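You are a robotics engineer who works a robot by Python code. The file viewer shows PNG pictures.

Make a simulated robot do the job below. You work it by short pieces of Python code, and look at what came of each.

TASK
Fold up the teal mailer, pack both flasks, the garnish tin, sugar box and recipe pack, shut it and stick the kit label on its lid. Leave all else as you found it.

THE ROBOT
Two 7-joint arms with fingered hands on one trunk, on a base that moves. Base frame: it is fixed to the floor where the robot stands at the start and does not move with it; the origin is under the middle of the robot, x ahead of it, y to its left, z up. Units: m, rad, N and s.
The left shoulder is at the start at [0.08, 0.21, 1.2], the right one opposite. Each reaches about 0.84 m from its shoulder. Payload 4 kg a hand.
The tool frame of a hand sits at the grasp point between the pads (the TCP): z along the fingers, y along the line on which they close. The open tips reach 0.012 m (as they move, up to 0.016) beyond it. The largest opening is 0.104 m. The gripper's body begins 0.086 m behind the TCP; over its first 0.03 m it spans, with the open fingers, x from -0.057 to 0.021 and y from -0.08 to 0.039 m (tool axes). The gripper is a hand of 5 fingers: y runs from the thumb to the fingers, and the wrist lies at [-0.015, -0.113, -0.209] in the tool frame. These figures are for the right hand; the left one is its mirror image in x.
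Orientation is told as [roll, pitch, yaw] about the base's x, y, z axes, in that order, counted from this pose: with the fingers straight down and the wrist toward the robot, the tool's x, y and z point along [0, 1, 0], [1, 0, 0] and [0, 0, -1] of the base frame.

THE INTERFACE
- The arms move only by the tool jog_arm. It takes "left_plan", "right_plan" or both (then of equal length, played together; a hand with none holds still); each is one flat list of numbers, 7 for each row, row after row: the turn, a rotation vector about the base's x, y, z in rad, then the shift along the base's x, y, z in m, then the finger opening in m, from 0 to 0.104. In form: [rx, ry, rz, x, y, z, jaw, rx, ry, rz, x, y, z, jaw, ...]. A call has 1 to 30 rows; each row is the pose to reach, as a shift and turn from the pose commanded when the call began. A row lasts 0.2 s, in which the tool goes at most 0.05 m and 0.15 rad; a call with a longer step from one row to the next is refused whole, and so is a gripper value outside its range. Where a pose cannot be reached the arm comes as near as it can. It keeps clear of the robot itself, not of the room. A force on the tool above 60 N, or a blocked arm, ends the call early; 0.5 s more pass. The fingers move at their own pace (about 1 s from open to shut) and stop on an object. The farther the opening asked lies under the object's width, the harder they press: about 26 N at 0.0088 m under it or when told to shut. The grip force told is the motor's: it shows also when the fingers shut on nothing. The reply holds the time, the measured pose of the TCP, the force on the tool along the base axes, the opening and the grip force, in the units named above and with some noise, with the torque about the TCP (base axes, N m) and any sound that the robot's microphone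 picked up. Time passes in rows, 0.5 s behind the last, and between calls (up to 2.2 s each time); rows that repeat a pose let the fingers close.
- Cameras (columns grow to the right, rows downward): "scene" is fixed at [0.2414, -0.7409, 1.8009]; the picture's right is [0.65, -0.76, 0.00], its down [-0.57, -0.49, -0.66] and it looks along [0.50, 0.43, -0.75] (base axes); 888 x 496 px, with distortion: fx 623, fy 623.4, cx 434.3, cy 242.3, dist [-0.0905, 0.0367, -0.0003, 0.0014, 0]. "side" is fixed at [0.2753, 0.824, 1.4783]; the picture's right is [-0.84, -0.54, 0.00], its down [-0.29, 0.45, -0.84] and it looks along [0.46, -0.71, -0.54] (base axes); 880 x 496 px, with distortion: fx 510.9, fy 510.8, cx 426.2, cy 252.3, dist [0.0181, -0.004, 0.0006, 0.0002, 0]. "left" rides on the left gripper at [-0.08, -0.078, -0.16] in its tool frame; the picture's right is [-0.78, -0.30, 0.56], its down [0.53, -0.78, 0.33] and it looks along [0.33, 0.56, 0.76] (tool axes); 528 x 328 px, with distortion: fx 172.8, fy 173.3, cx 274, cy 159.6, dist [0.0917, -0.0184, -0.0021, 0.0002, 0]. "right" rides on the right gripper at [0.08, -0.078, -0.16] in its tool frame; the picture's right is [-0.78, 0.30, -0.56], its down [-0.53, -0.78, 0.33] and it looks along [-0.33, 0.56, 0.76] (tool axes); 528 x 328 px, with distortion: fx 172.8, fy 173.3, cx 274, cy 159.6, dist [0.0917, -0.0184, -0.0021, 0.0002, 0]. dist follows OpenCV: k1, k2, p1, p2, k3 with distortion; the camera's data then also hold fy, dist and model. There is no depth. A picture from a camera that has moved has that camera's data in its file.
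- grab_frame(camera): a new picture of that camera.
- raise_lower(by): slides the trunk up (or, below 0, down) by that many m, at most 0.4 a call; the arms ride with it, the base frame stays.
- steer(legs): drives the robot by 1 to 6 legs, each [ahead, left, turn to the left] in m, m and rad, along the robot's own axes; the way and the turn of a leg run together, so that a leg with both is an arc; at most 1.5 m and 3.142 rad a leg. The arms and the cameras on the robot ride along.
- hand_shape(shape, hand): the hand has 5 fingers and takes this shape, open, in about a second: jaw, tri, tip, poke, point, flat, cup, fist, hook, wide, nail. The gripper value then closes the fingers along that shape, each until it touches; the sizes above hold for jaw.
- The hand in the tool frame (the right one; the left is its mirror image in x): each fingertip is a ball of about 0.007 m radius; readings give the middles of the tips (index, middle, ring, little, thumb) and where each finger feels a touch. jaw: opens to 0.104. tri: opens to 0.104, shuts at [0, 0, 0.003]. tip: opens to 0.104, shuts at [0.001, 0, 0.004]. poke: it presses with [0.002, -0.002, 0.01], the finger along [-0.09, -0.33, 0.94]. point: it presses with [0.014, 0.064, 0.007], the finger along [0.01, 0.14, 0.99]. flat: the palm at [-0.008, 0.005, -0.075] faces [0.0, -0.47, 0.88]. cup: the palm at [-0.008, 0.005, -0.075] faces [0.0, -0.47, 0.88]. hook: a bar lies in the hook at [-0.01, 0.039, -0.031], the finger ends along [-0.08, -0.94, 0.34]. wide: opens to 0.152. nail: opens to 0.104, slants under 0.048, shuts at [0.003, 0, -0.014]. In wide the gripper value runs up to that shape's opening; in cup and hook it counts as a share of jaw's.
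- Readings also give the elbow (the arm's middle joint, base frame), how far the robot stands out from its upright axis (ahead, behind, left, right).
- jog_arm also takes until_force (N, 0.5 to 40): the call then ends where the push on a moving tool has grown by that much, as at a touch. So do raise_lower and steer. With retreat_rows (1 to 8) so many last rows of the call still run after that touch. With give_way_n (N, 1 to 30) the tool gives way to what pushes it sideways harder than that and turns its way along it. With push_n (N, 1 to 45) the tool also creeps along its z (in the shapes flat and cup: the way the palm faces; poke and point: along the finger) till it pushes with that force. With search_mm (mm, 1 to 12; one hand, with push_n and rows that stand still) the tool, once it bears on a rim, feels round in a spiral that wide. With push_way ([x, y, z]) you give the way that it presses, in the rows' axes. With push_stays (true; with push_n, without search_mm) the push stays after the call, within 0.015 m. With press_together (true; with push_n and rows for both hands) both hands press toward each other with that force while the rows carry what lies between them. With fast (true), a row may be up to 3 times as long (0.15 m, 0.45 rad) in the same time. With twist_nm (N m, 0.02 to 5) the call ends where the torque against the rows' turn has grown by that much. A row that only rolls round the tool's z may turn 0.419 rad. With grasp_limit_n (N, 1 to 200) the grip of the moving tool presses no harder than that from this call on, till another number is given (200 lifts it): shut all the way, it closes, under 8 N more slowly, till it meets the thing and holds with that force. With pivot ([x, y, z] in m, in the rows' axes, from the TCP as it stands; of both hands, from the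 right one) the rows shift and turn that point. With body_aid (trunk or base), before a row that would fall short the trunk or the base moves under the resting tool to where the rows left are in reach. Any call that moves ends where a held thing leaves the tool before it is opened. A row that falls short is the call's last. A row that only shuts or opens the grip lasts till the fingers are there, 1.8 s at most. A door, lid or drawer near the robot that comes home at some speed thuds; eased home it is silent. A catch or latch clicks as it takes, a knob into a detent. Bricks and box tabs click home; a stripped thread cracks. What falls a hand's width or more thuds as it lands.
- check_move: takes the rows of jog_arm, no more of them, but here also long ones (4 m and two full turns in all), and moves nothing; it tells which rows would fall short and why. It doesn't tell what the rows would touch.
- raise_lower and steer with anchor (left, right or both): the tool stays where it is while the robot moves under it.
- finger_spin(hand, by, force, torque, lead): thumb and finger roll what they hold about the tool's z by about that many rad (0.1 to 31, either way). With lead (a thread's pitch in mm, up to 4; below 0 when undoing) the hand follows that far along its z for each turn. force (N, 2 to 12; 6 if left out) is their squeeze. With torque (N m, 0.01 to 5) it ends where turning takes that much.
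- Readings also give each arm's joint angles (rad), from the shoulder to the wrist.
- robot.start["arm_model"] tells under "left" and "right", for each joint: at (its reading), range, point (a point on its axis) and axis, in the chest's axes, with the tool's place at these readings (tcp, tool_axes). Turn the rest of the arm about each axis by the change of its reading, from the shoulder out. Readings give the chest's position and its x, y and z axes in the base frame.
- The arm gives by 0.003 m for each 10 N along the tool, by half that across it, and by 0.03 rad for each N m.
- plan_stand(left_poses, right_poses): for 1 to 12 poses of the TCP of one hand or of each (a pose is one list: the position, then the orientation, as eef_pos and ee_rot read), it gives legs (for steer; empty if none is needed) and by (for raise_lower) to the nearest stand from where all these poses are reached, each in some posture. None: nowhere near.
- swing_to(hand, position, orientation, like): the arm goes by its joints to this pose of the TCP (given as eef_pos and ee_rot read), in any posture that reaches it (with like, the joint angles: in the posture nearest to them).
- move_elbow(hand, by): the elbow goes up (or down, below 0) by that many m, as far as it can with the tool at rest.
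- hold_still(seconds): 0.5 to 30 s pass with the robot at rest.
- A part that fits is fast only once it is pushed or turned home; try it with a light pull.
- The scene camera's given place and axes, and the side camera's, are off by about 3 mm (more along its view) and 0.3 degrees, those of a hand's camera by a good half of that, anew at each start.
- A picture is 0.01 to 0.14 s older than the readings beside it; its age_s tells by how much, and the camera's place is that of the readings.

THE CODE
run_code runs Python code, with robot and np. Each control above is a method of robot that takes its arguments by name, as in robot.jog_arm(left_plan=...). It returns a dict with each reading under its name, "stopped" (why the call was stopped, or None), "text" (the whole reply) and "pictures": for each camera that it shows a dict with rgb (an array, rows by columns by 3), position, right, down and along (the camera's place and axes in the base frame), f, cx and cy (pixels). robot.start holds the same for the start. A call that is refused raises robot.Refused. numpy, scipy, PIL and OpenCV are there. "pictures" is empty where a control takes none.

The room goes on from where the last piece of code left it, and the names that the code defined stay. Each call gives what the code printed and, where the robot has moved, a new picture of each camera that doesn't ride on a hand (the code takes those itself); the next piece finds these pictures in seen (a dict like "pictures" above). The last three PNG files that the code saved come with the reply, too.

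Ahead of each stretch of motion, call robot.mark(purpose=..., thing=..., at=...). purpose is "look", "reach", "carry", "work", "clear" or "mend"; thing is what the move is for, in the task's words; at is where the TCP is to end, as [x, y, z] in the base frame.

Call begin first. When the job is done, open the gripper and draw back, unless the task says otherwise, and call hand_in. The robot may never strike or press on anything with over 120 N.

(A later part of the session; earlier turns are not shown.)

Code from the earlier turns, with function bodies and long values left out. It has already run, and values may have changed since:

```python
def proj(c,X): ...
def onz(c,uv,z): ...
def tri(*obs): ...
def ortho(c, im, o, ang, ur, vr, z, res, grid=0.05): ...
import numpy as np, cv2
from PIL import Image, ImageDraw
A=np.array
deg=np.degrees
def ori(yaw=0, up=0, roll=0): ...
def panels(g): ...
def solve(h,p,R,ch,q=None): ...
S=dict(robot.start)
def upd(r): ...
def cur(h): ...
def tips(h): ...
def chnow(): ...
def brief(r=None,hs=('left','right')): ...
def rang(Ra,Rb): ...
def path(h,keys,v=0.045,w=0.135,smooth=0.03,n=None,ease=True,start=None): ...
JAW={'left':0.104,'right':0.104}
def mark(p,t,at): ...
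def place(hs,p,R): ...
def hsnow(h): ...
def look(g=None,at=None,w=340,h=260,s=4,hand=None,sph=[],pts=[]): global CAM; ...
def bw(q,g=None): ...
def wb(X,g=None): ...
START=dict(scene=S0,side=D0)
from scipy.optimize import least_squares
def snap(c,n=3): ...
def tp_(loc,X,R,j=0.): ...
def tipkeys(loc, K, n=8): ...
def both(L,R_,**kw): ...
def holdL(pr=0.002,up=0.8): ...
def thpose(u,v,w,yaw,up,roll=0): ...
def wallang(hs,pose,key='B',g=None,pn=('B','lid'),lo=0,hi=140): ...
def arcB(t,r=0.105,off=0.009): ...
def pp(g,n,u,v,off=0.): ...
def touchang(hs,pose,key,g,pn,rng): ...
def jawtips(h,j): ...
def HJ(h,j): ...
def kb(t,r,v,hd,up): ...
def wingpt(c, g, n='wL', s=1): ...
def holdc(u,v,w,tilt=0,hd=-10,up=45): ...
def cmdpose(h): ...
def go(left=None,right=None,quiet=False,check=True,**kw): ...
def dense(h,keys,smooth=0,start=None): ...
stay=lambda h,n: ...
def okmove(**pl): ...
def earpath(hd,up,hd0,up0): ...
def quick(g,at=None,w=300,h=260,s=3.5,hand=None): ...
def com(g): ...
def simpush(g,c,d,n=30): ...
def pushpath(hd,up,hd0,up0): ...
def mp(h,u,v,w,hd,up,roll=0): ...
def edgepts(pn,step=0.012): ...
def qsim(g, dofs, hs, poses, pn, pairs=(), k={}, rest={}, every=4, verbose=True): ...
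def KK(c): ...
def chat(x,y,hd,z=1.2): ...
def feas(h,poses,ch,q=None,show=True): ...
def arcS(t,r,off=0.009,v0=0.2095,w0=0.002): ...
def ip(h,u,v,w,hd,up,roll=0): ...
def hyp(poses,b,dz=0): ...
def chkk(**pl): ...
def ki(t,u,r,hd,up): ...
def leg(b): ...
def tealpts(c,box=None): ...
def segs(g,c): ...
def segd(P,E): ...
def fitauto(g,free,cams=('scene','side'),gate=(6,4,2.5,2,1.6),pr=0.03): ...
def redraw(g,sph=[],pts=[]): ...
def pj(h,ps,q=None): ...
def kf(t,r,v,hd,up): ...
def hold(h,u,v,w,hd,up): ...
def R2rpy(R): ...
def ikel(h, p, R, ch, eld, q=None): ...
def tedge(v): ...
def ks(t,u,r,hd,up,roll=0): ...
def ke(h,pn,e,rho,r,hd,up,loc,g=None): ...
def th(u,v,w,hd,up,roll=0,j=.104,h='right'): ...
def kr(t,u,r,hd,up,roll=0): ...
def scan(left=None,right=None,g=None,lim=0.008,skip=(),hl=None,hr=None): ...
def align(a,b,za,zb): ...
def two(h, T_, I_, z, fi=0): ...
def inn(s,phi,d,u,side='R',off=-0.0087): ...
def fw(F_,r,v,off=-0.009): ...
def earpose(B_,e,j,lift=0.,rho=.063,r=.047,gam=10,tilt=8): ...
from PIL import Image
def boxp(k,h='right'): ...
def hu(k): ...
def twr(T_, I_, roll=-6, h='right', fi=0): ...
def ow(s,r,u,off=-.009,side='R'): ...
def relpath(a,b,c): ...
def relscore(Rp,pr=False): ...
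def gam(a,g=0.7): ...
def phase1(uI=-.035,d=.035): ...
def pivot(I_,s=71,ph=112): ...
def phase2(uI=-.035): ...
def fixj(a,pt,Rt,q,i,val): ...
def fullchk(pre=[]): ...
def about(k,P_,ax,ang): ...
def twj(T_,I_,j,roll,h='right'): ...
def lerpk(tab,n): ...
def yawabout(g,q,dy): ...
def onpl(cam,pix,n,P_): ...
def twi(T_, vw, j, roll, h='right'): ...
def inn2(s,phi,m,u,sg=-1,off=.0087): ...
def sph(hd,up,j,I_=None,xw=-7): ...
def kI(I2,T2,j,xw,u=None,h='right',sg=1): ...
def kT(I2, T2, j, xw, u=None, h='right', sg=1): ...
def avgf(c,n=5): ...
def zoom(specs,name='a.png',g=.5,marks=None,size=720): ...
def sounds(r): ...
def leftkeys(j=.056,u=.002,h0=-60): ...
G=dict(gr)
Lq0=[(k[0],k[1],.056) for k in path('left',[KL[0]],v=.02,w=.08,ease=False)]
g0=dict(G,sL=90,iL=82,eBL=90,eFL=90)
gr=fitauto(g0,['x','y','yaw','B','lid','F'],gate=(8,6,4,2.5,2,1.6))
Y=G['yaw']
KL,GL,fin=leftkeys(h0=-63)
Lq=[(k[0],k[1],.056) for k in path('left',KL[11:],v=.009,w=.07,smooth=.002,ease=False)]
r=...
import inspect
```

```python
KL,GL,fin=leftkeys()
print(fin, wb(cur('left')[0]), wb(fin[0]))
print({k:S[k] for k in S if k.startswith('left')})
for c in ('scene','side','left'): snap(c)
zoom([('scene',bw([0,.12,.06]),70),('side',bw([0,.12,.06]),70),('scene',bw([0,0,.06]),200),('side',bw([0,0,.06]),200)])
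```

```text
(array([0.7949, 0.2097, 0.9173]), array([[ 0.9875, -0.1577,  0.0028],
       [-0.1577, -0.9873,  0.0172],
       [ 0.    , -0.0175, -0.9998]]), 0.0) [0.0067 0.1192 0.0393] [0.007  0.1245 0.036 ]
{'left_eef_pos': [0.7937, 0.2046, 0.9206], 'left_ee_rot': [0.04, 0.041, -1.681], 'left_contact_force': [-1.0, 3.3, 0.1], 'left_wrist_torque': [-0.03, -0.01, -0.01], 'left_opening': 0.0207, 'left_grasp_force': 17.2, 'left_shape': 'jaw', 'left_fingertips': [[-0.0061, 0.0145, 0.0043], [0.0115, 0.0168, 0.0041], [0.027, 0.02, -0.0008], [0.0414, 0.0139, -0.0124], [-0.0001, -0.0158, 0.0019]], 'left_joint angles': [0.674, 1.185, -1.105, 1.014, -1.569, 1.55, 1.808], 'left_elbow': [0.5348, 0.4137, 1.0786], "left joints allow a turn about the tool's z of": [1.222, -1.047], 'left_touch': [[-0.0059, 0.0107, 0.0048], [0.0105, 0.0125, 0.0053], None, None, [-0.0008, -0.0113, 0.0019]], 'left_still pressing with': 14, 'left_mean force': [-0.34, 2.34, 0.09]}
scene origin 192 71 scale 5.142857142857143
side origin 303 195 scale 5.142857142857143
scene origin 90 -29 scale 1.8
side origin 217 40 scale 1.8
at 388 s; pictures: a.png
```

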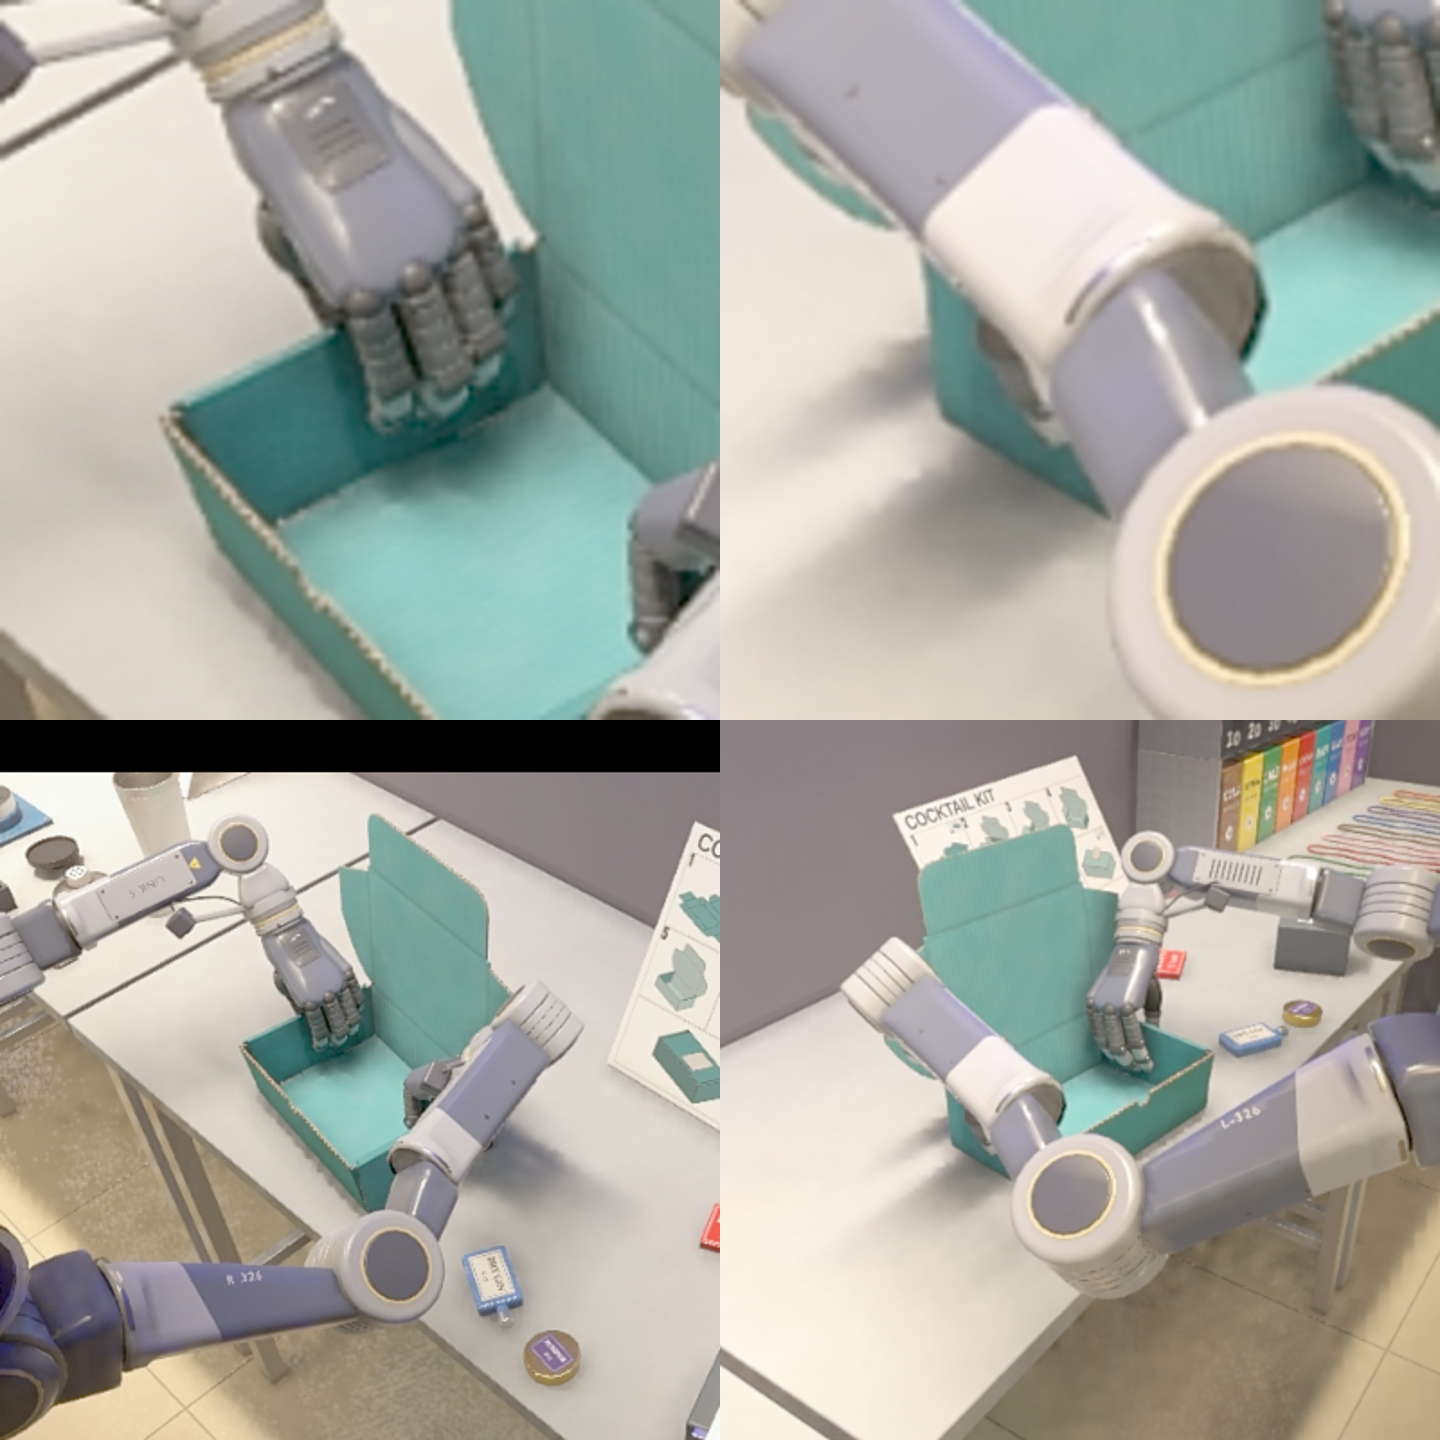

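```python
mark('work','mailer left inner panel',fin[0])
JAW['left']=0.
P=path('left',[fin],n=4)
r=go(left=P+[fin]*8,grasp_limit_n=200)
print(S['left_opening'],S['left_grasp_force'],S['left_touch'],sounds(r))
```

```text
t 390.9 stopped: None
  left [0.7946, 0.2096, 0.9189] [0.002, 0.017, -1.734] F [-3.0, 3.9, 5.1] T [0.02, -0.04, -0.14] op 0.0104 g 25.8
  right [0.7552, -0.0369, 0.9128] [0.247, 0.012, 1.549] F [0.7, -2.9, 13.4] T [-0.1, -0.17, -0.09] op 0.001 g 26.3
  > left_mean force: [-2.88, 3.14, 4.77]
  > left_touch: [[-0.0049, 0.0057, 0.0035], [0.0113, 0.0066, 0.0025], [0.0271, 0.0067, -0.0012], [0.0421, 0.0062, -0.0115], [-0.0006, -0.0041, 0.0009]]
  > right_mean force: [1.07, -3.32, 13.34]
  > right_still pressing with: 14
  > right_touch: [[0.006, 0.0037, 0.0038], [-0.0096, 0.0011, 0.005], [-0.0268, -0.0025, 0.0005], -, [-0.0001, -0.0078, 0.0031]]
  > left joints allow a turn about the tool's z of: [0.873, -1.047]
0.0104 25.8 [[-0.0049, 0.0057, 0.0035], [0.0113, 0.0066, 0.0025], [0.0271, 0.0067, -0.0012], [0.0421, 0.0062, -0.0115], [-0.0006, -0.0041, 0.0009]] []
at 391 s; pictures: scene, side
```

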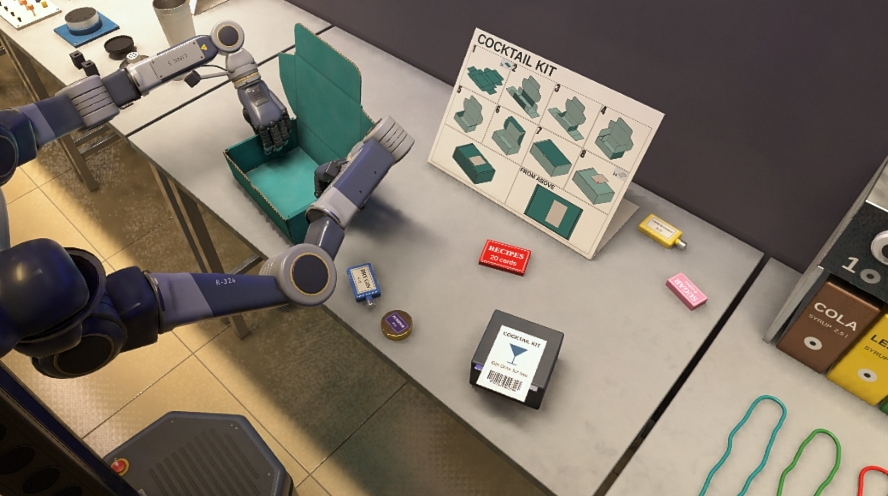

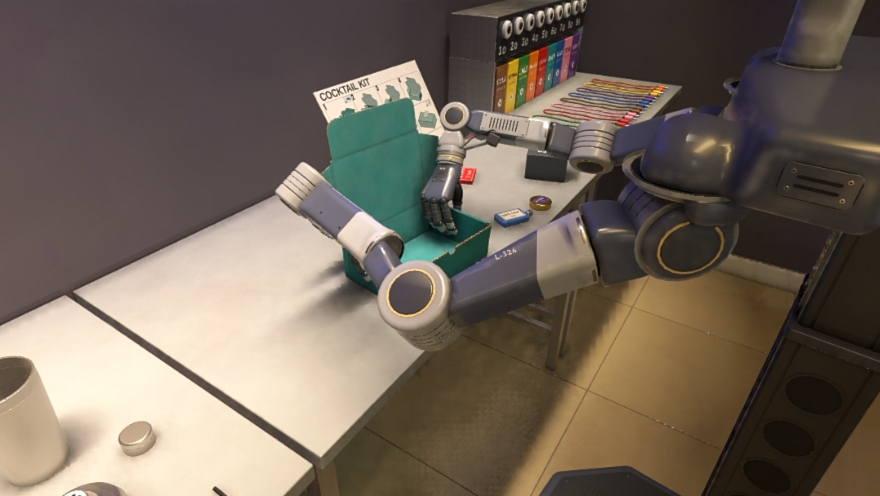

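```python
for c in ('scene','side','left'): snap(c)
mk=[('a',bw([-.078,.119,.002])),('b',bw([.078,.119,.002])),('c',bw([-.085,.119,.078]))]
zoom([('scene',bw([0,.12,.03]),50),('scene',bw([-.04,.12,.01]),25)],marks=mk,name='b.png')
mark('work','mailer left inner panel',fin[0])
p,R=cmdpose('left')
r=go(left=[(fin[0],fin[1],.034)]*5)
print(S['left_opening'],S['left_grasp_force'],S['left_touch'],sounds(r))
for c in ('scene','side','left'): snap(c)
zoom([('scene',bw([0,.12,.03]),50),('scene',bw([-.04,.12,.01]),25)],marks=mk,name='a.png')
```

```text
scene origin 215 101 scale 7.2
scene origin 225 141 scale 14.4
t 393.6 stopped: None
  left [0.7961, 0.2097, 0.9171] [-0.006, 0.02, -1.731] F [-0.7, 0.5, -0.3] T [0.01, 0.01, 0.03] op 0.0339 g 0.0
  right [0.7549, -0.0368, 0.9127] [0.25, 0.009, 1.552] F [-0.5, -1.8, 14.4] T [-0.13, -0.07, -0.03] op 0.0015 g 26.5
  > left_mean force: [-0.34, 0.25, 0.65]
  > right_mean force: [-0.78, -2.3, 13.84]
  > right_still pressing with: 14
  > right_touch: [[0.0062, 0.0032, 0.0044], [-0.0098, 0.0008, 0.0038], [-0.0275, -0.0018, 0.0], -, [-0.0004, -0.0072, 0.0027]]
  > left joints allow a turn about the tool's z of: [0.873, -1.047]
0.0339 0.0 [[-0.0049, 0.0057, 0.0035], [0.0113, 0.0066, 0.0025], [0.0271, 0.0067, -0.0012], [0.0421, 0.0062, -0.0115], [-0.0006, -0.0041, 0.0009]] []
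scene origin 215 101 scale 7.2
scene origin 225 141 scale 14.4
at 394 s; pictures: scene, side, b.png, a.png
```

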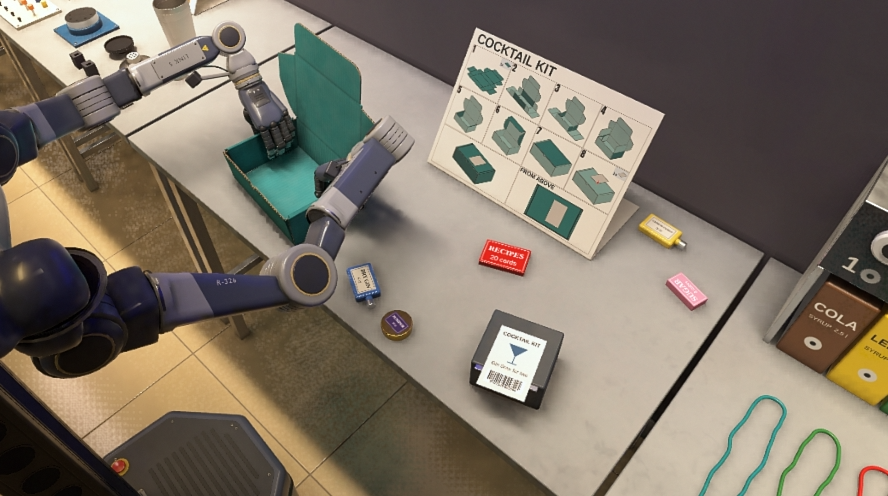

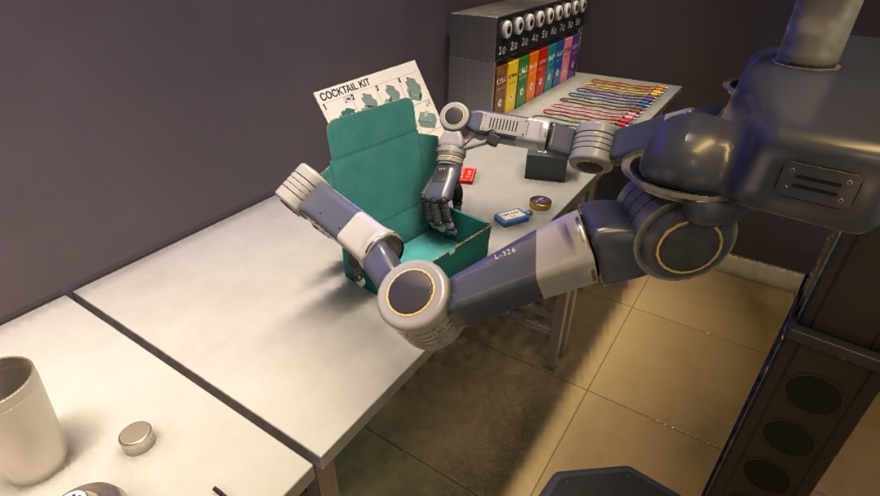

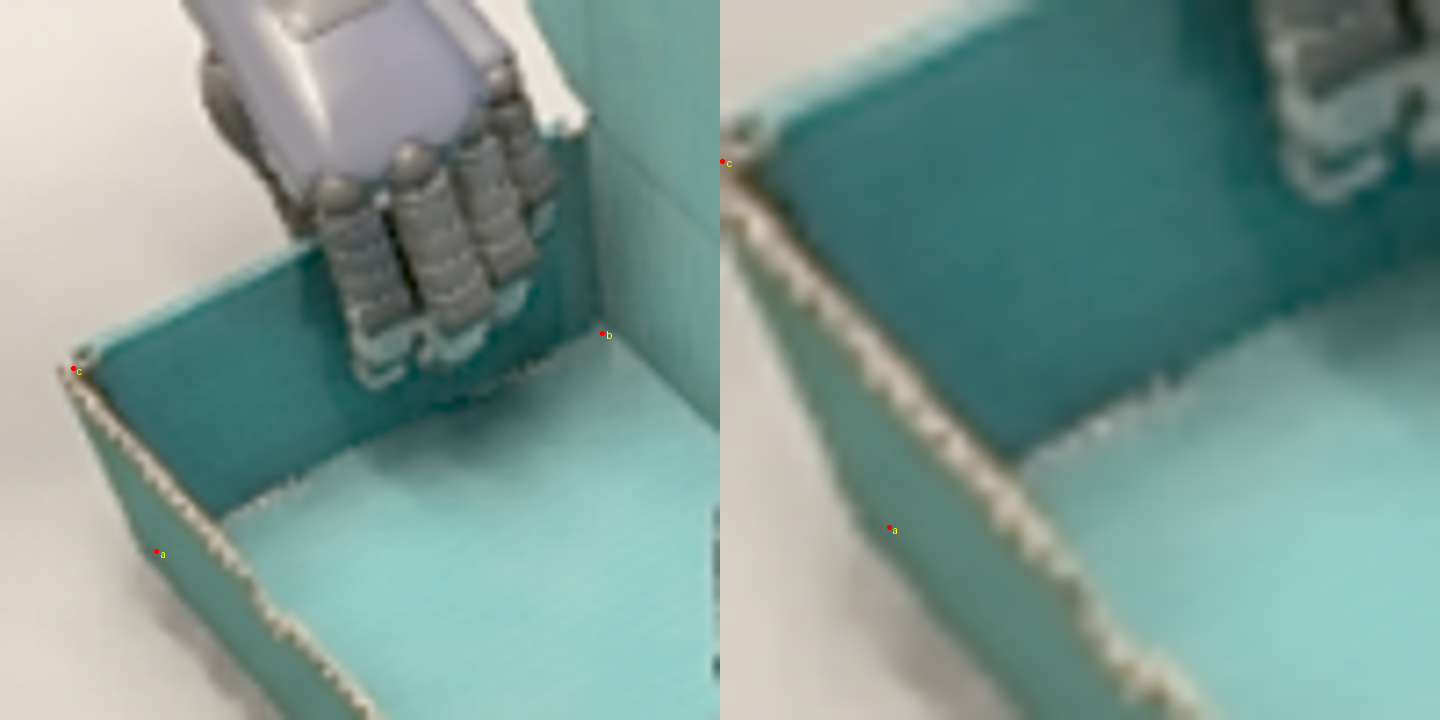

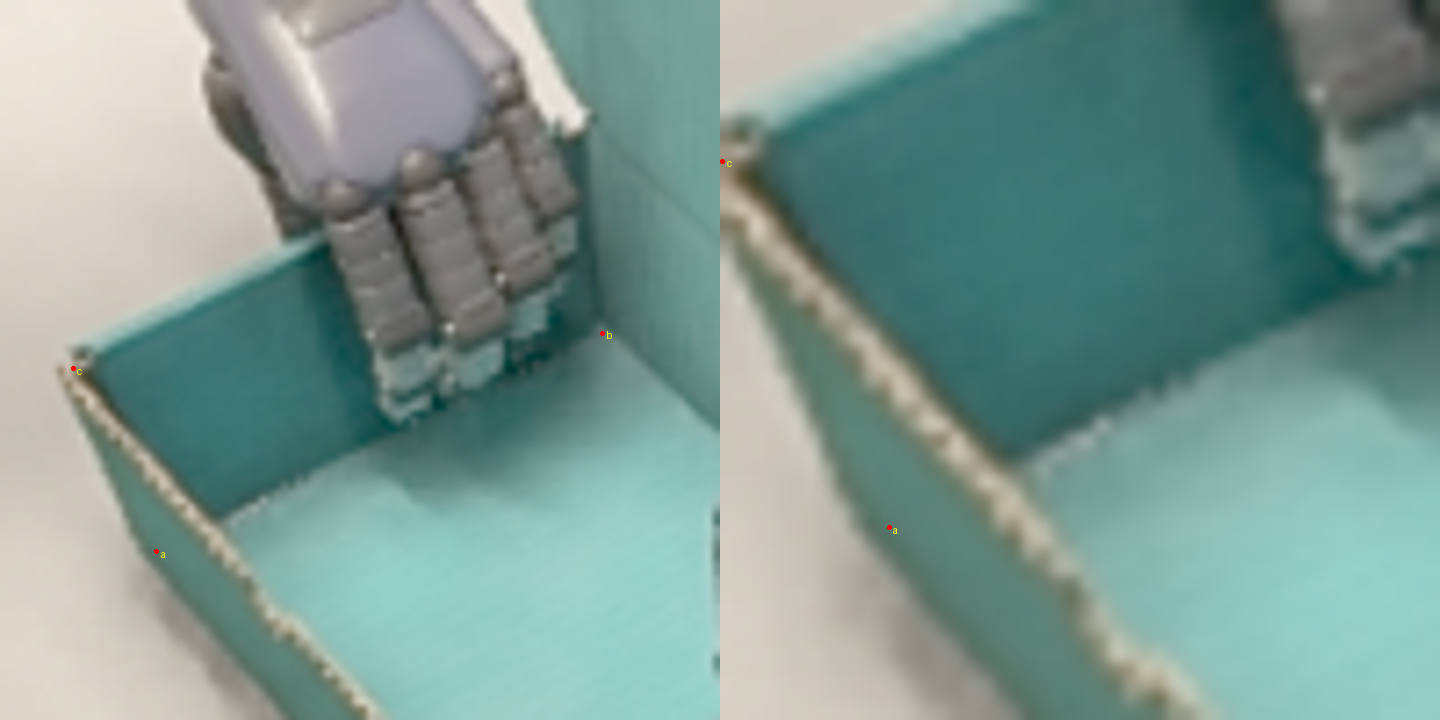

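```python
sc_img=avgf('scene'); sd_img=avgf('side')
def cz(img,cx,cy,hw,size=480,g=.8):
    x0,y0=int(cx-hw),int(cy-hw);im=Image.fromarray(gam(img,g)).crop((x0,y0,x0+2*hw,y0+2*hw)).resize((size,size),Image.BICUBIC)
    dr=ImageDraw.Draw(im);s_=size/(2*hw)
    for k in range(0,2*hw):
        if (x0+k)%10==0: dr.line([((k+.5)*s_,0),((k+.5)*s_,8)],fill=(255,0,0));dr.text(((k+.5)*s_+2,8),str(x0+k),fill=(255,0,0))
        if (y0+k)%10==0: dr.line([(0,(k+.5)*s_),(8,(k+.5)*s_)],fill=(255,0,0));dr.text((10,(k+.5)*s_-4),str(y0+k),fill=(255,0,0))
    return np.asarray(im)
t1=[cz(sc_img,366,284,30),cz(sc_img,397,325,30),cz(sc_img,505,257,30)]
t2=[cz(sc_img,663,231,30),cz(sc_img,687,290,30),cz(sd_img,526,208,40)]
Image.fromarray(np.vstack([np.hstack(t1),np.hstack(t2)])).save('a.png')
```

```text
at 394 s; pictures: a.png
```

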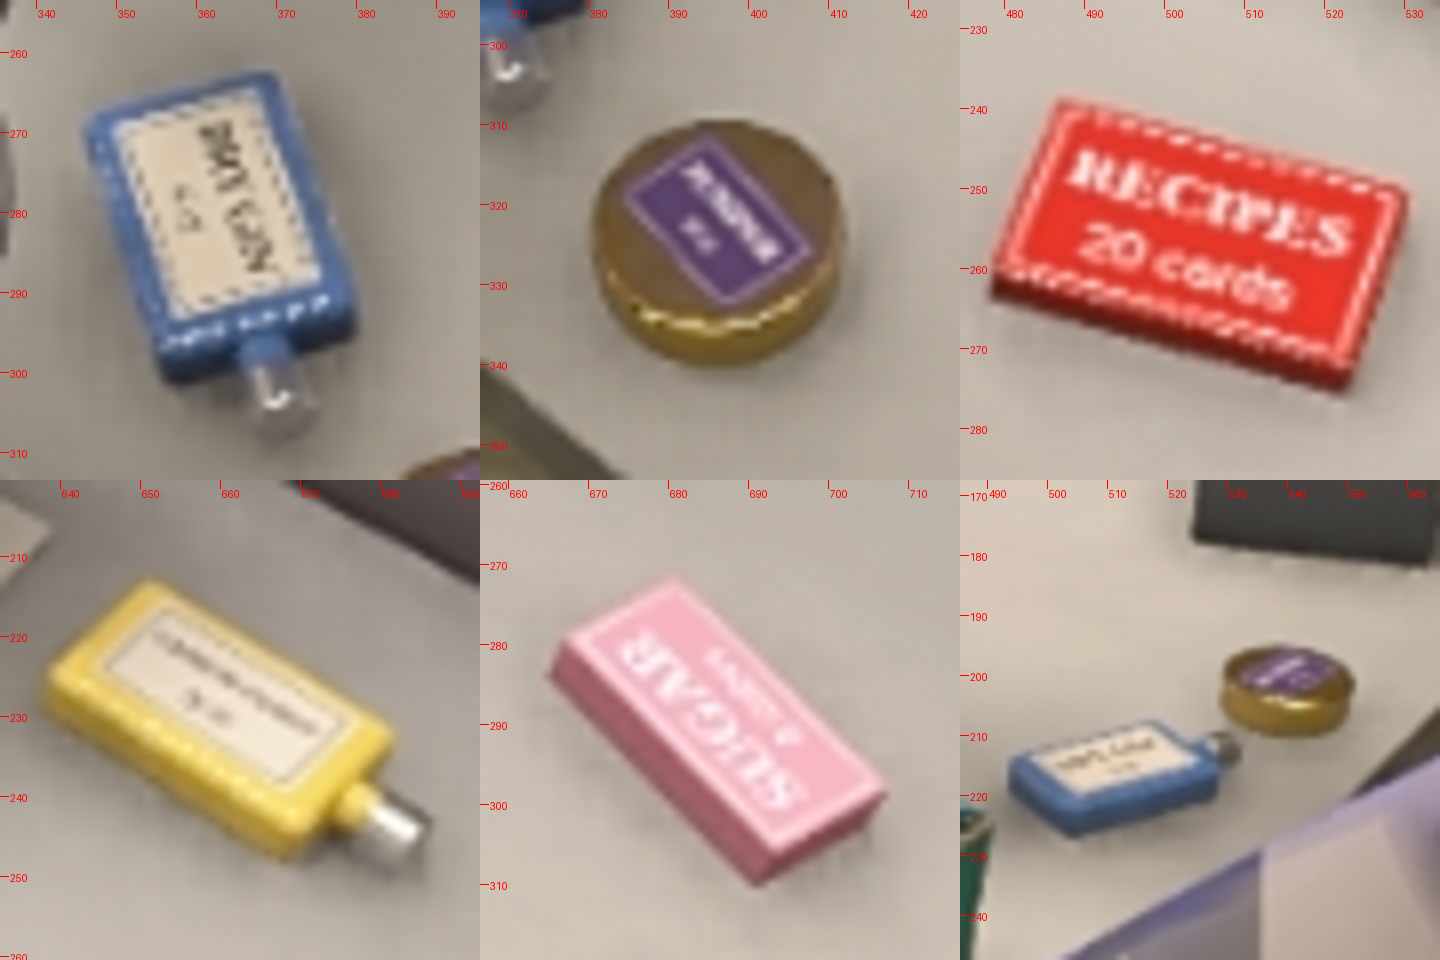

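```python
CAM['scene']=snap('scene');CAM['side']=snap('side');cs=CAM['scene'];cd=CAM['side']
def P_(o,tile_o,pts,s=8): return [A([o[0]+(x-tile_o[0])/s-.5,o[1]+(y-tile_o[1])/s-.5]) for x,y in pts]
def fitbox(top,bot,idx,x0):
    def C(q):
        x,y,a,L_,W_,H_=q;e=A([np.cos(a),np.sin(a),0]);f=A([-np.sin(a),np.cos(a),0]);c=A([x,y,.88])
        b=[c+sx*e*L_/2+sy*f*W_/2 for sx,sy in((1,1),(-1,1),(-1,-1),(1,-1))]
        return [p+[0,0,H_] for p in b],b
    def res(q):
        t,b=C(q);return np.concatenate([np.ravel(proj(cs,t[i]))-top[i] for i in range(4)]+[np.ravel(proj(cs,b[i]))-p for i,p in zip(idx,bot)])
    s=least_squares(res,x0);print(np.round(s.x,4),deg(s.x[2]).round(1),np.abs(s.fun).max().round(2));return s.x
red=fitbox(P_((475,227),(960,0),[(1060,97),(992,272),(1355,372),(1410,187)]),P_((475,227),(960,0),[(992,296),(1347,396)]),[1,2],[.9,-.345,2.0,.088,.06,.014]) if 0 else None
for nm,o,to,tp,bt,idx in (('red',(475,227),(960,0),[(1060,97),(992,272),(1355,372),(1410,187)],[(992,296),(1347,396)],[1,2]),('pink',(657,260),(480,480),[(672,575),(563,632),(775,852),(888,793)],[(547,676),(755,888),(868,832)],[1,2,3])):
    tpp=P_(o,to,tp);Wp=A([onz(cs,p,.897) for p in tpp]);print(nm,Wp.round(4))
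    # order: corner0 (+,+), 1 (-,+), 2 (-,-), 3 (+,-)
    e=Wp[0]-Wp[1];c=Wp.mean(0)
    q=fitbox(tpp,P_(o,to,bt),idx,[c[0],c[1],np.arctan2(e[1],e[0]),np.linalg.norm(e),np.linalg.norm(Wp[1]-Wp[2]),.015]);globals()['q_'+nm]=q
bl=P_((336,254),(0,0),[(260,88),(322,277),(175,318),(114,127)])
bs=P_((486,168),(960,480),[(1068,787),(1170,762),(1143,733),(1030,757)],6)
for z in (.896,.900):
    W1=A([onz(cs,p,z) for p in bl]);W2=A([onz(cd,p,z) for p in bs]);print('blue',z,W1.mean(0).round(4),W2.mean(0).round(4));print(W1.round(4));print(W2.round(4))
yl=P_((633,201),(0,480),[(166,606),(348,722),(282,783),(103,665)])
W1=A([onz(cs,p,.899) for p in yl]);print('yellow',W1.mean(0).round(4));print(W1.round(4))
print('tin',tri((cs,P_((367,295),(480,0),[(717,221)])[0]),(cd,P_((486,168),(960,480),[(1288,670)],6)[0])))
print('blue cap',tri((cs,P_((336,254),(0,0),[(280,400)])[0]),(cd,P_((486,168),(960,480),[(1222,750)],6)[0])))
print('blue ctr',tri((cs,np.mean(bl,0)),(cd,np.mean(bs,0))))
ims=[ortho(cs,gam(sc_img,.8),c,0,(-.07,.07),(-.07,.07),z,.0003,.02) for c,z in (((.69,-.19),.899),((.66,-.295),.899),((.905,-.345),.894),((1.165,-.54),.899),((1.06,-.65),.9))]+[ortho(cd,gam(sd_img,.8),(.69,-.19),0,(-.07,.07),(-.07,.07),.899,.0003,.02)]
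ims=[np.asarray(i)[:466,:466] for i in ims]
Image.fromarray(np.vstack([np.hstack(ims[:3]),np.hstack(ims[3:])])).save('a.png')
```

```text
red [[ 0.9111 -0.305   0.897 ]
 [ 0.8576 -0.3258  0.897 ]
 [ 0.8884 -0.4075  0.897 ]
 [ 0.9426 -0.3853  0.897 ]]
[ 0.9056 -0.3526  0.3693  0.0584  0.0872  0.0092] 21.2 0.29
pink [[ 1.0816 -0.6285  0.897 ]
 [ 1.0495 -0.6165  0.897 ]
 [ 1.0241 -0.682   0.897 ]
 [ 1.056  -0.6948  0.897 ]]
[ 1.0545 -0.6555 -0.3664  0.0344  0.0703  0.0151] -21.0 0.42
blue 0.896 [ 0.6871 -0.1911  0.896 ] [ 0.6909 -0.1943  0.896 ]
[[ 0.7171 -0.1753  0.896 ]
 [ 0.6871 -0.2242  0.896 ]
 [ 0.6574 -0.2071  0.896 ]
 [ 0.6868 -0.1577  0.896 ]]
[[ 0.6929 -0.1662  0.896 ]
 [ 0.6676 -0.2068  0.896 ]
 [ 0.6868 -0.2237  0.896 ]
 [ 0.7164 -0.1806  0.896 ]]
blue 0.9 [ 0.6851 -0.1935  0.9   ] [ 0.6881 -0.1873  0.9   ]
[[ 0.715  -0.1778  0.9   ]
 [ 0.6852 -0.2265  0.9   ]
 [ 0.6555 -0.2095  0.9   ]
 [ 0.6848 -0.1603  0.9   ]]
[[ 0.69   -0.1594  0.9   ]
 [ 0.6649 -0.1997  0.9   ]
 [ 0.684  -0.2165  0.9   ]
 [ 0.7134 -0.1737  0.9   ]]
yellow [ 1.1567 -0.5482  0.899 ]
[[ 1.174  -0.5231  0.899 ]
 [ 1.1682 -0.5762  0.899 ]
 [ 1.139  -0.5728  0.899 ]
 [ 1.1454 -0.5206  0.899 ]]
tin (array([ 0.6566, -0.3029,  0.8987]), [0.27, 0.18])
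blue cap (array([ 0.6585, -0.2378,  0.8904]), [0.36, 0.26])
blue ctr (array([ 0.6883, -0.1913,  0.8968]), [0.93, 0.71])
at 394 s; pictures: a.png
```

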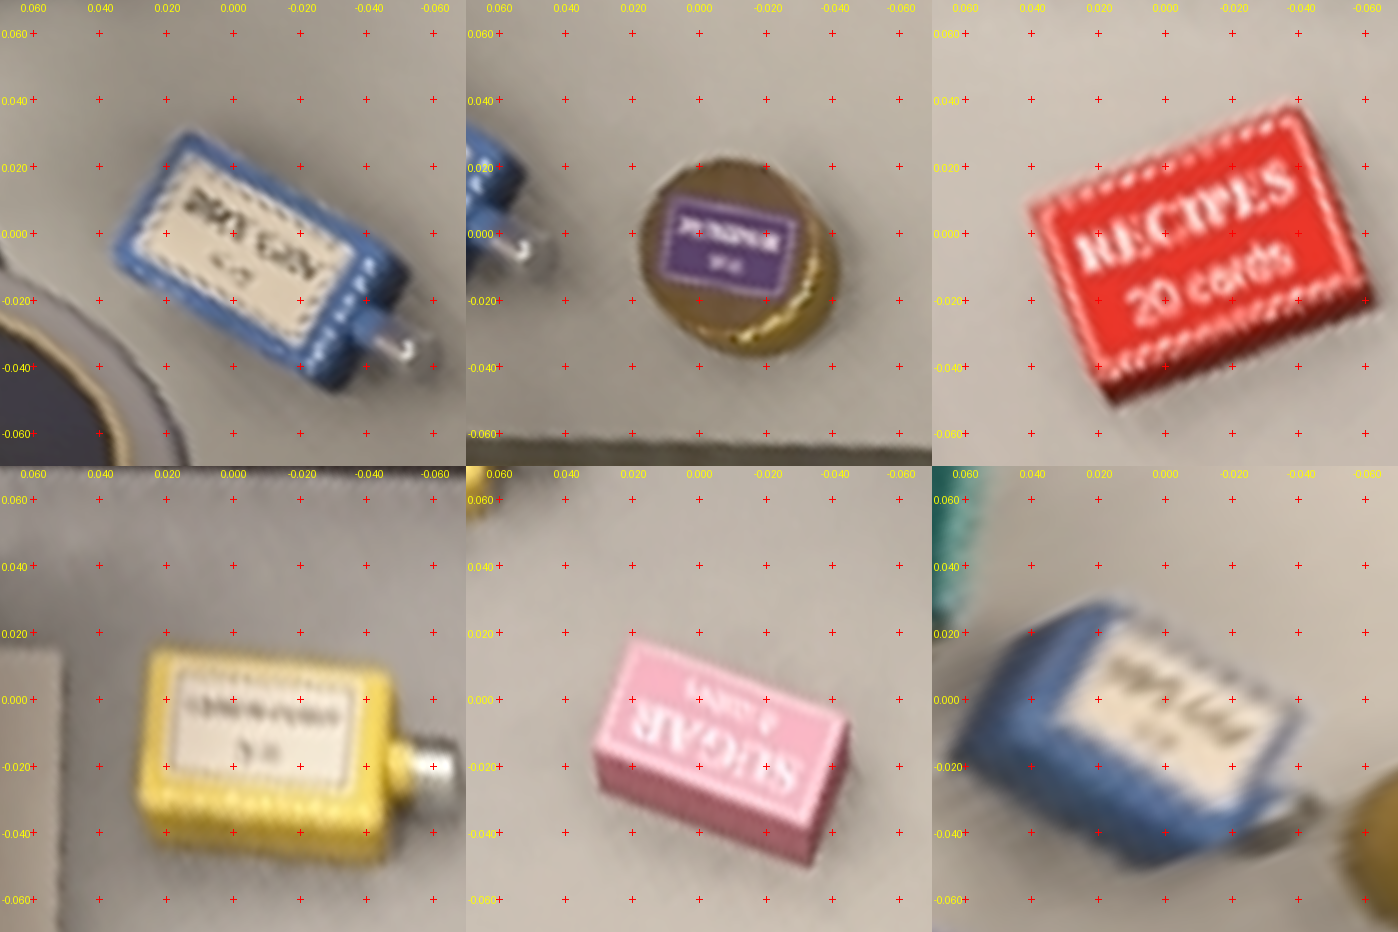

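```python
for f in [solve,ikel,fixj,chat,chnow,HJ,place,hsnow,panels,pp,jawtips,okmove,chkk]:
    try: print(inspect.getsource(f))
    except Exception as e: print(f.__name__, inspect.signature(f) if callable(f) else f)
am=robot.start['arm_model']
for h in ('left','right'):
    print(h,[np.round(j['range'],2).tolist() for j in am[h]['joints']] if 'joints' in am[h] else am[h].keys())
print(S['right_joint angles'],S['left_joint angles'],{k:S[k] for k in S if not k.startswith(('left','right')) and k not in('text','pictures')})
s0=START['scene']['rgb'];d0=START['side']['rgb']
t1=[cz(sc_img,476,30,20,360),cz(sc_img,660,115,20,360),cz(sc_img,592,252,20,360),cz(sc_img,430,160,20,360)]
t2=[cz(d0,315,94,20,360),cz(d0,416,62,20,360),cz(d0,455,150,30,360),cz(sc_img,630,205,30,360)]
Image.fromarray(np.vstack([np.hstack(t1),np.hstack(t2)])).save('a.png')
Image.fromarray(np.vstack([s0[:,:880],d0])).save('b.png')
```

```text
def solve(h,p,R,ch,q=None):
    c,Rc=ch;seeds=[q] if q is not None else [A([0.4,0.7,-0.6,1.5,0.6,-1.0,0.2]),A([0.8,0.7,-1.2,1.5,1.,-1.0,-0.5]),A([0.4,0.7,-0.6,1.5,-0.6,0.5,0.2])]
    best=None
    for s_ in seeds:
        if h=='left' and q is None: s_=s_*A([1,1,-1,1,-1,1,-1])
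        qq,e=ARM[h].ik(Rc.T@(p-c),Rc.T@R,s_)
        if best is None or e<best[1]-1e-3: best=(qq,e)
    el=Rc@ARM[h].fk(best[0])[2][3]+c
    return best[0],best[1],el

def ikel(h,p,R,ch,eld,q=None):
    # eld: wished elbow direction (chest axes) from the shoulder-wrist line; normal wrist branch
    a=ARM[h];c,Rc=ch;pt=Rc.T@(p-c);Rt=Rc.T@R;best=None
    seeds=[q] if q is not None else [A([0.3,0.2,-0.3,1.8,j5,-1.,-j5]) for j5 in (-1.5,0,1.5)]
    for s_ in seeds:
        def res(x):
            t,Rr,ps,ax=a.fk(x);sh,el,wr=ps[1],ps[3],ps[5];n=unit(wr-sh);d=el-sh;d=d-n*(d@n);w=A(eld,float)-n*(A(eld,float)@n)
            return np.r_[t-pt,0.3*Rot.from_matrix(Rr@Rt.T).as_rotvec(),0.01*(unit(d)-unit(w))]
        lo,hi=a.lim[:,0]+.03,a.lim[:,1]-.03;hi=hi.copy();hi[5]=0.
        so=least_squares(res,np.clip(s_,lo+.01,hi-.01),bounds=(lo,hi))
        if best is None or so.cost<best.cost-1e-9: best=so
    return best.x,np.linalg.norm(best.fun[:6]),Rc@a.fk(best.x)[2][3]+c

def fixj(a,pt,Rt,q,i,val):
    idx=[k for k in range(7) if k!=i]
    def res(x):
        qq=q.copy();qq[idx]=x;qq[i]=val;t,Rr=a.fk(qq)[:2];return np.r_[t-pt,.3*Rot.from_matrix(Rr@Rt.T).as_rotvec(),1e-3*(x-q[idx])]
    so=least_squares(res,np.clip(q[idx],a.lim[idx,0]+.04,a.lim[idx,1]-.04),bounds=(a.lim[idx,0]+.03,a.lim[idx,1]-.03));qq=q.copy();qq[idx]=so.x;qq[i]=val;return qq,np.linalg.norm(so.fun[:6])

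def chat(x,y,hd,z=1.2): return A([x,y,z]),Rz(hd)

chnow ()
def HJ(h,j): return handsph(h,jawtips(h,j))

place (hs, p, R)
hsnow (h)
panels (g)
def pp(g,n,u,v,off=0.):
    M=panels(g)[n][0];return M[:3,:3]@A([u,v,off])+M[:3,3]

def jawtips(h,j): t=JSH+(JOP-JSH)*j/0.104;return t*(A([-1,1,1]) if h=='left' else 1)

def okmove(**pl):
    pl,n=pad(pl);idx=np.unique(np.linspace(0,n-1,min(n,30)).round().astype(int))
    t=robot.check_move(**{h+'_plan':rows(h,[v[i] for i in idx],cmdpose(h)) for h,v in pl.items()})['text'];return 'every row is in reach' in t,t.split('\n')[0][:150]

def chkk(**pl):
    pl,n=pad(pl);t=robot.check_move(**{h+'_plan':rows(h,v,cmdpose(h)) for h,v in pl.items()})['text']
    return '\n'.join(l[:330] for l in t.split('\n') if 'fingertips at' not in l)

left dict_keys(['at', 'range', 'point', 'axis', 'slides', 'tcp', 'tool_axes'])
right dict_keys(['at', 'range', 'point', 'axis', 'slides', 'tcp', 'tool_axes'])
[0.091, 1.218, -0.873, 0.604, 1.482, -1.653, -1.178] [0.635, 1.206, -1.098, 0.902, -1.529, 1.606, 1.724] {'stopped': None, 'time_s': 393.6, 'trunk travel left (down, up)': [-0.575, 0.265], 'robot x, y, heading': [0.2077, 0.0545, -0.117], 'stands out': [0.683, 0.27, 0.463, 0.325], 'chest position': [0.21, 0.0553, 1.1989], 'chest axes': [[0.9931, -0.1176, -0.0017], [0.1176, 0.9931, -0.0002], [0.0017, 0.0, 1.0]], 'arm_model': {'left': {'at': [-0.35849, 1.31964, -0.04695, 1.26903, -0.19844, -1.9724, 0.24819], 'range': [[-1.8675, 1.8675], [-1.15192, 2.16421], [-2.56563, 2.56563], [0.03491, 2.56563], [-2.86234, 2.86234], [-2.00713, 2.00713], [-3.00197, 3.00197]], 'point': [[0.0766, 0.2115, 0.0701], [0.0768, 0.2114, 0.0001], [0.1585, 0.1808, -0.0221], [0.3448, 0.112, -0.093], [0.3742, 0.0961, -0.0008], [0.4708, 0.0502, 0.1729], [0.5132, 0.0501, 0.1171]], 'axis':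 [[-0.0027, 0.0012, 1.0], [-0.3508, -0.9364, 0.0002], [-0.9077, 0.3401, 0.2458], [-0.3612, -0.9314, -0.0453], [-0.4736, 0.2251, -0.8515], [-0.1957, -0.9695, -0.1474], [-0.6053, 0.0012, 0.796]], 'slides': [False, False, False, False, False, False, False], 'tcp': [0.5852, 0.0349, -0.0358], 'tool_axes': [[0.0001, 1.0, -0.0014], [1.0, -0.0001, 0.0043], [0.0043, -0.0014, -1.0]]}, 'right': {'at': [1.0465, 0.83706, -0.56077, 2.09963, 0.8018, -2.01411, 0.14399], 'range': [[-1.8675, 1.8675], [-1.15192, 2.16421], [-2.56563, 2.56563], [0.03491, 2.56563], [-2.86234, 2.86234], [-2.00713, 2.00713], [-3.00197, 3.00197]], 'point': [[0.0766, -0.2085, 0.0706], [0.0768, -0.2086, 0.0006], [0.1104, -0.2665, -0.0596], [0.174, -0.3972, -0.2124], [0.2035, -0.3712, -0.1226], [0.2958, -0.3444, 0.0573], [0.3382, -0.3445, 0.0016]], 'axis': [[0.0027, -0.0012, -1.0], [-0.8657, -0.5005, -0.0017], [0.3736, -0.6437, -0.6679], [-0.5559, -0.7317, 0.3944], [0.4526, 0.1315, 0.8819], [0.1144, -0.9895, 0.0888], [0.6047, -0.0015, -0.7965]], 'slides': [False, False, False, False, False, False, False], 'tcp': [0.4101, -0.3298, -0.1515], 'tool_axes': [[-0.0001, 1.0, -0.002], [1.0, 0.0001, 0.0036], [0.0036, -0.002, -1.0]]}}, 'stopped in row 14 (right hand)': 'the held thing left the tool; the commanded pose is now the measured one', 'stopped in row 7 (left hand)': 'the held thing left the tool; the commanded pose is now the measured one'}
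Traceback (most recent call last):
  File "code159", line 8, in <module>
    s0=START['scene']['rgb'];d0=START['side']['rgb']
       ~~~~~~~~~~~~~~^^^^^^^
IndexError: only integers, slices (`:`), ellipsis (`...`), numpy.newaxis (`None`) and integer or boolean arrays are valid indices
at 394 s; pictures: none, as the robot has not moved
```

```python
s0=START['scene'];d0=START['side']
t1=[cz(sc_img,476,30,20,360),cz(sc_img,660,115,20,360),cz(sc_img,592,252,20,360),cz(sc_img,430,160,20,360)]
t2=[cz(d0,315,94,20,360),cz(d0,416,62,20,360),cz(d0,455,150,30,360),cz(sc_img,630,205,30,360)]
Image.fromarray(np.vstack([np.hstack(t1),np.hstack(t2)])).save('a.png')
Image.fromarray(np.vstack([s0[:,:880],d0])).save('b.png')
print({k:np.round(v[1],4).tolist() if np.size(v[1])<40 else np.round(v[1],3).tolist() for k,v in panels(G).items() if k in('lid','wL','wR','tuck','F')})
print(np.round(HJ('right',.06),3))
```

```text
{'F': [[-0.1585, -0.1245, 0.0], [-0.0805, -0.1245, 0.0], [-0.0805, 0.1245, 0.0], [-0.1585, 0.1245, 0.0]], 'lid': [[0.1585, -0.1165, 0.0], [0.3175, -0.1165, 0.0], [0.3175, 0.1165, 0.0], [0.1585, 0.1165, 0.0]], 'tuck': [[0.3175, -0.112, 0.0], [0.3725, -0.112, 0.0], [0.3845, -0.106, 0.0], [0.3895, -0.094, 0.0], [0.3895, 0.094, 0.0], [0.3845, 0.106, 0.0], [0.3725, 0.112, 0.0], [0.3175, 0.112, 0.0]], 'wL': [[0.161, 0.1165, 0.0], [0.168, 0.138, 0.0], [0.188, 0.159, 0.0], [0.228, 0.186, 0.0], [0.287, 0.186, 0.0], [0.311, 0.1165, 0.0]], 'wR': [[0.161, -0.1165, 0.0], [0.168, -0.138, 0.0], [0.188, -0.159, 0.0], [0.228, -0.186, 0.0], [0.287, -0.186, 0.0], [0.311, -0.1165, 0.0]]}
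Traceback (most recent call last):
  File "code160", line 7, in <module>
    print(np.round(HJ('right',.06),3))
          ~~~~~~~~^^^^^^^^^^^^^^^^^^^
ValueError: setting an array element with a sequence. The requested array has an inhomogeneous shape after 2 dimensions. The detected shape was (2, 80) + inhomogeneous part.
at 394 s; pictures: a.png, b.png
```

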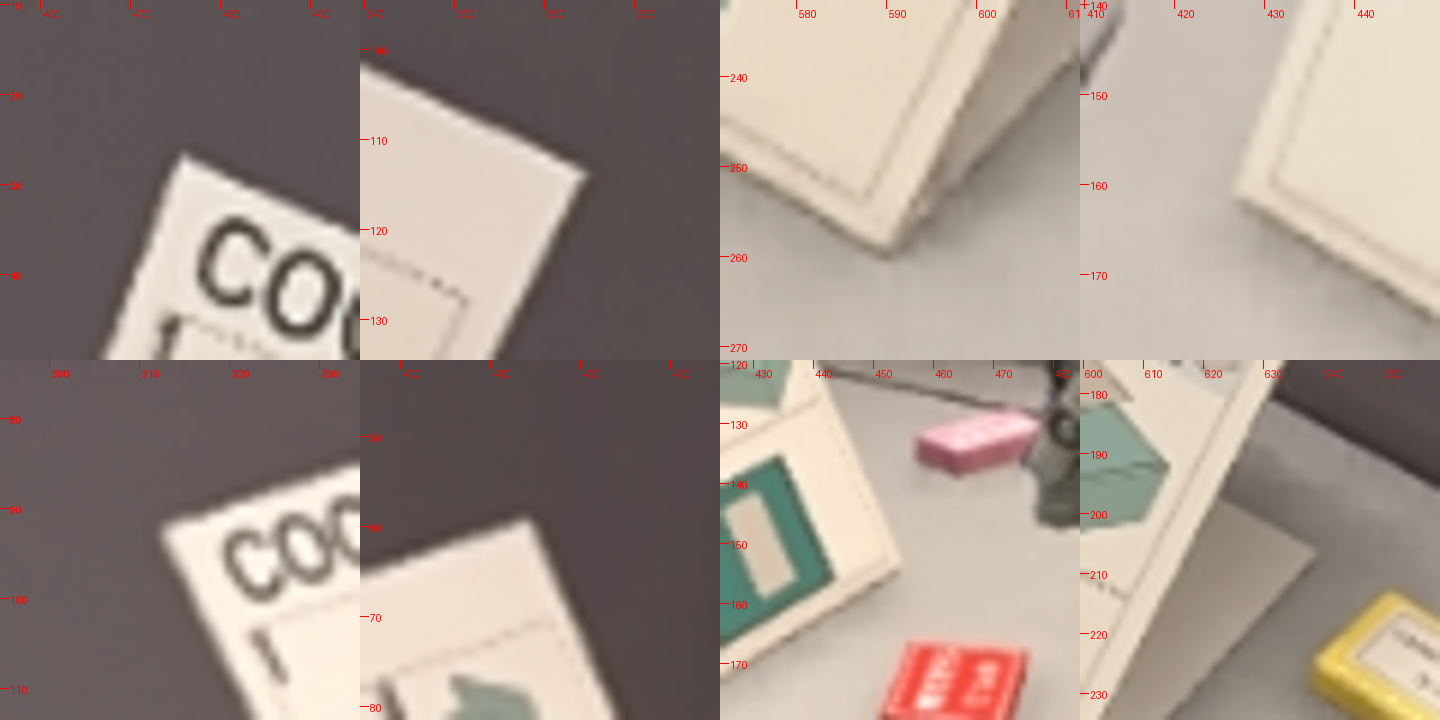

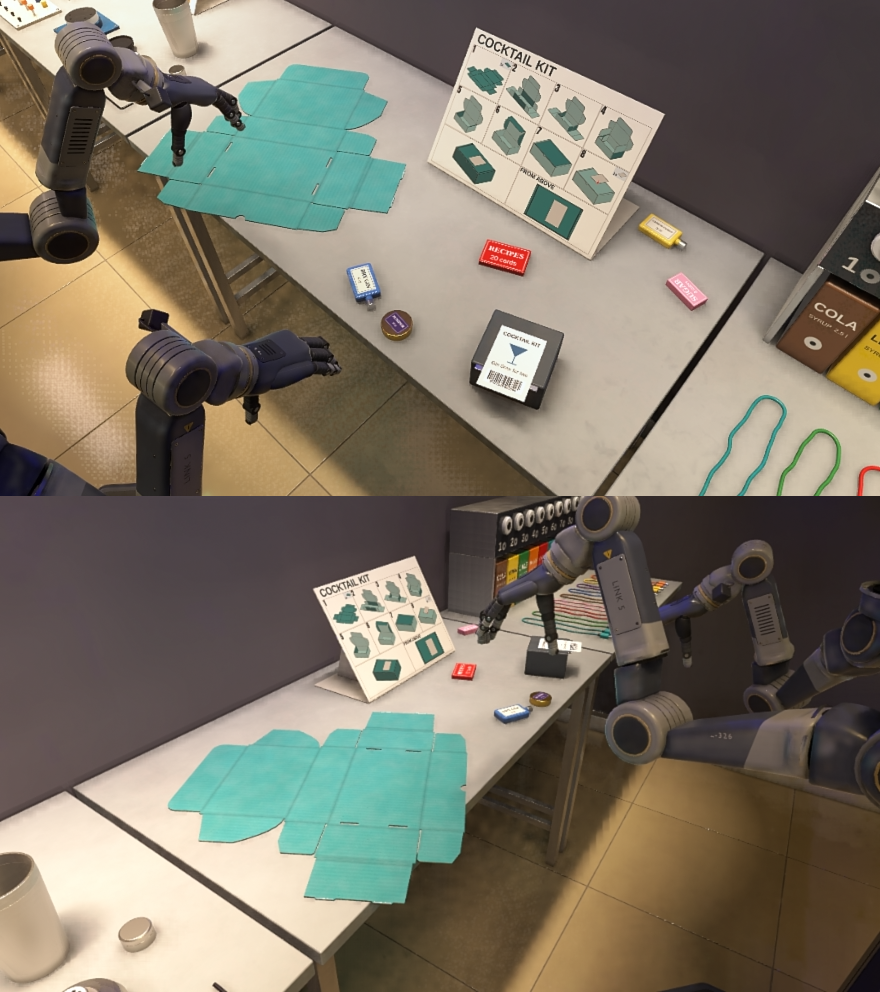

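```python
cTL=tri((cs,A([475.6,26.5])),(cd,A([312.2,91.9])));cTR=tri((cs,A([664.6,113.9])),(cd,A([414.4,58.9])))
cBR=tri((cs,A([590.2,260])),(cd,A([454.7,154.2])));cBL=onz(cs,A([426.6,161.5]),.883);cft=onz(cs,A([638.8,206.5]),.883)
print(cTL,cTR,cBR,cBL,cft)
CARD=A([cTL[0],cTR[0],cBR[0],cBL])
# rectified card
src=np.float32([[475.6,26.5],[664.6,113.9],[590.2,260],[426.6,161.5]])
W_,H_=1400,1000;uu,vv=np.meshgrid(np.linspace(0,1,W_),np.linspace(0,1,H_))
Xc=(CARD[0]*(1-uu[...,None])+CARD[1]*uu[...,None])*(1-vv[...,None])+(CARD[3]*(1-uu[...,None])+CARD[2]*uu[...,None])*vv[...,None]
pq=np.asarray(proj(cs,Xc.reshape(-1,3))).reshape(H_,W_,2).astype(np.float32)
Image.fromarray(cv2.remap(avgf('scene',10),pq[...,0],pq[...,1],cv2.INTER_CUBIC)).save('a.png')
hs_=HJ('right',.06);print(len(hs_),[np.shape(x) for x in hs_])
for j in (.05,.06,.075):
    Pn,Rn=HJ('right',j);Pn=A(Pn);Rn=A(Rn)
    for hgt in (.01,.03,.05,.07,.10,.15,.2,.3):
        m=(-Pn[:,2]-Rn<hgt);print(j,hgt,'x',(Pn[m,0]-Rn[m]).min().round(3),(Pn[m,0]+Rn[m]).max().round(3),'y',(Pn[m,1]-Rn[m]).min().round(3),(Pn[m,1]+Rn[m]).max().round(3))
```

```text
(array([ 1.164 , -0.064 ,  1.1453]), [0.09, 0.07]) (array([ 1.1534, -0.4842,  1.1459]), [0.45, 0.27]) (array([ 1.0062, -0.4808,  0.8834]), [0.02, 0.01]) [ 1.0143 -0.0614  0.883 ] [ 1.1959 -0.4832  0.883 ]
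2 [(80, 4), (80,)]
Traceback (most recent call last):
  File "code161", line 15, in <module>
    m=(-Pn[:,2]-Rn<hgt);print(j,hgt,'x',(Pn[m,0]-Rn[m]).min().round(3),(Pn[m,0]+Rn[m]).max().round(3),'y',(Pn[m,1]-Rn[m]).min().round(3),(Pn[m,1]+Rn[m]).max().round(3))
       ~~~~~~~~^~~
numpy._core._exceptions._UFuncNoLoopError: ufunc 'subtract' did not contain a loop with signature matching types (dtype('float64'), dtype('<U6')) -> None
at 394 s; pictures: a.png
```

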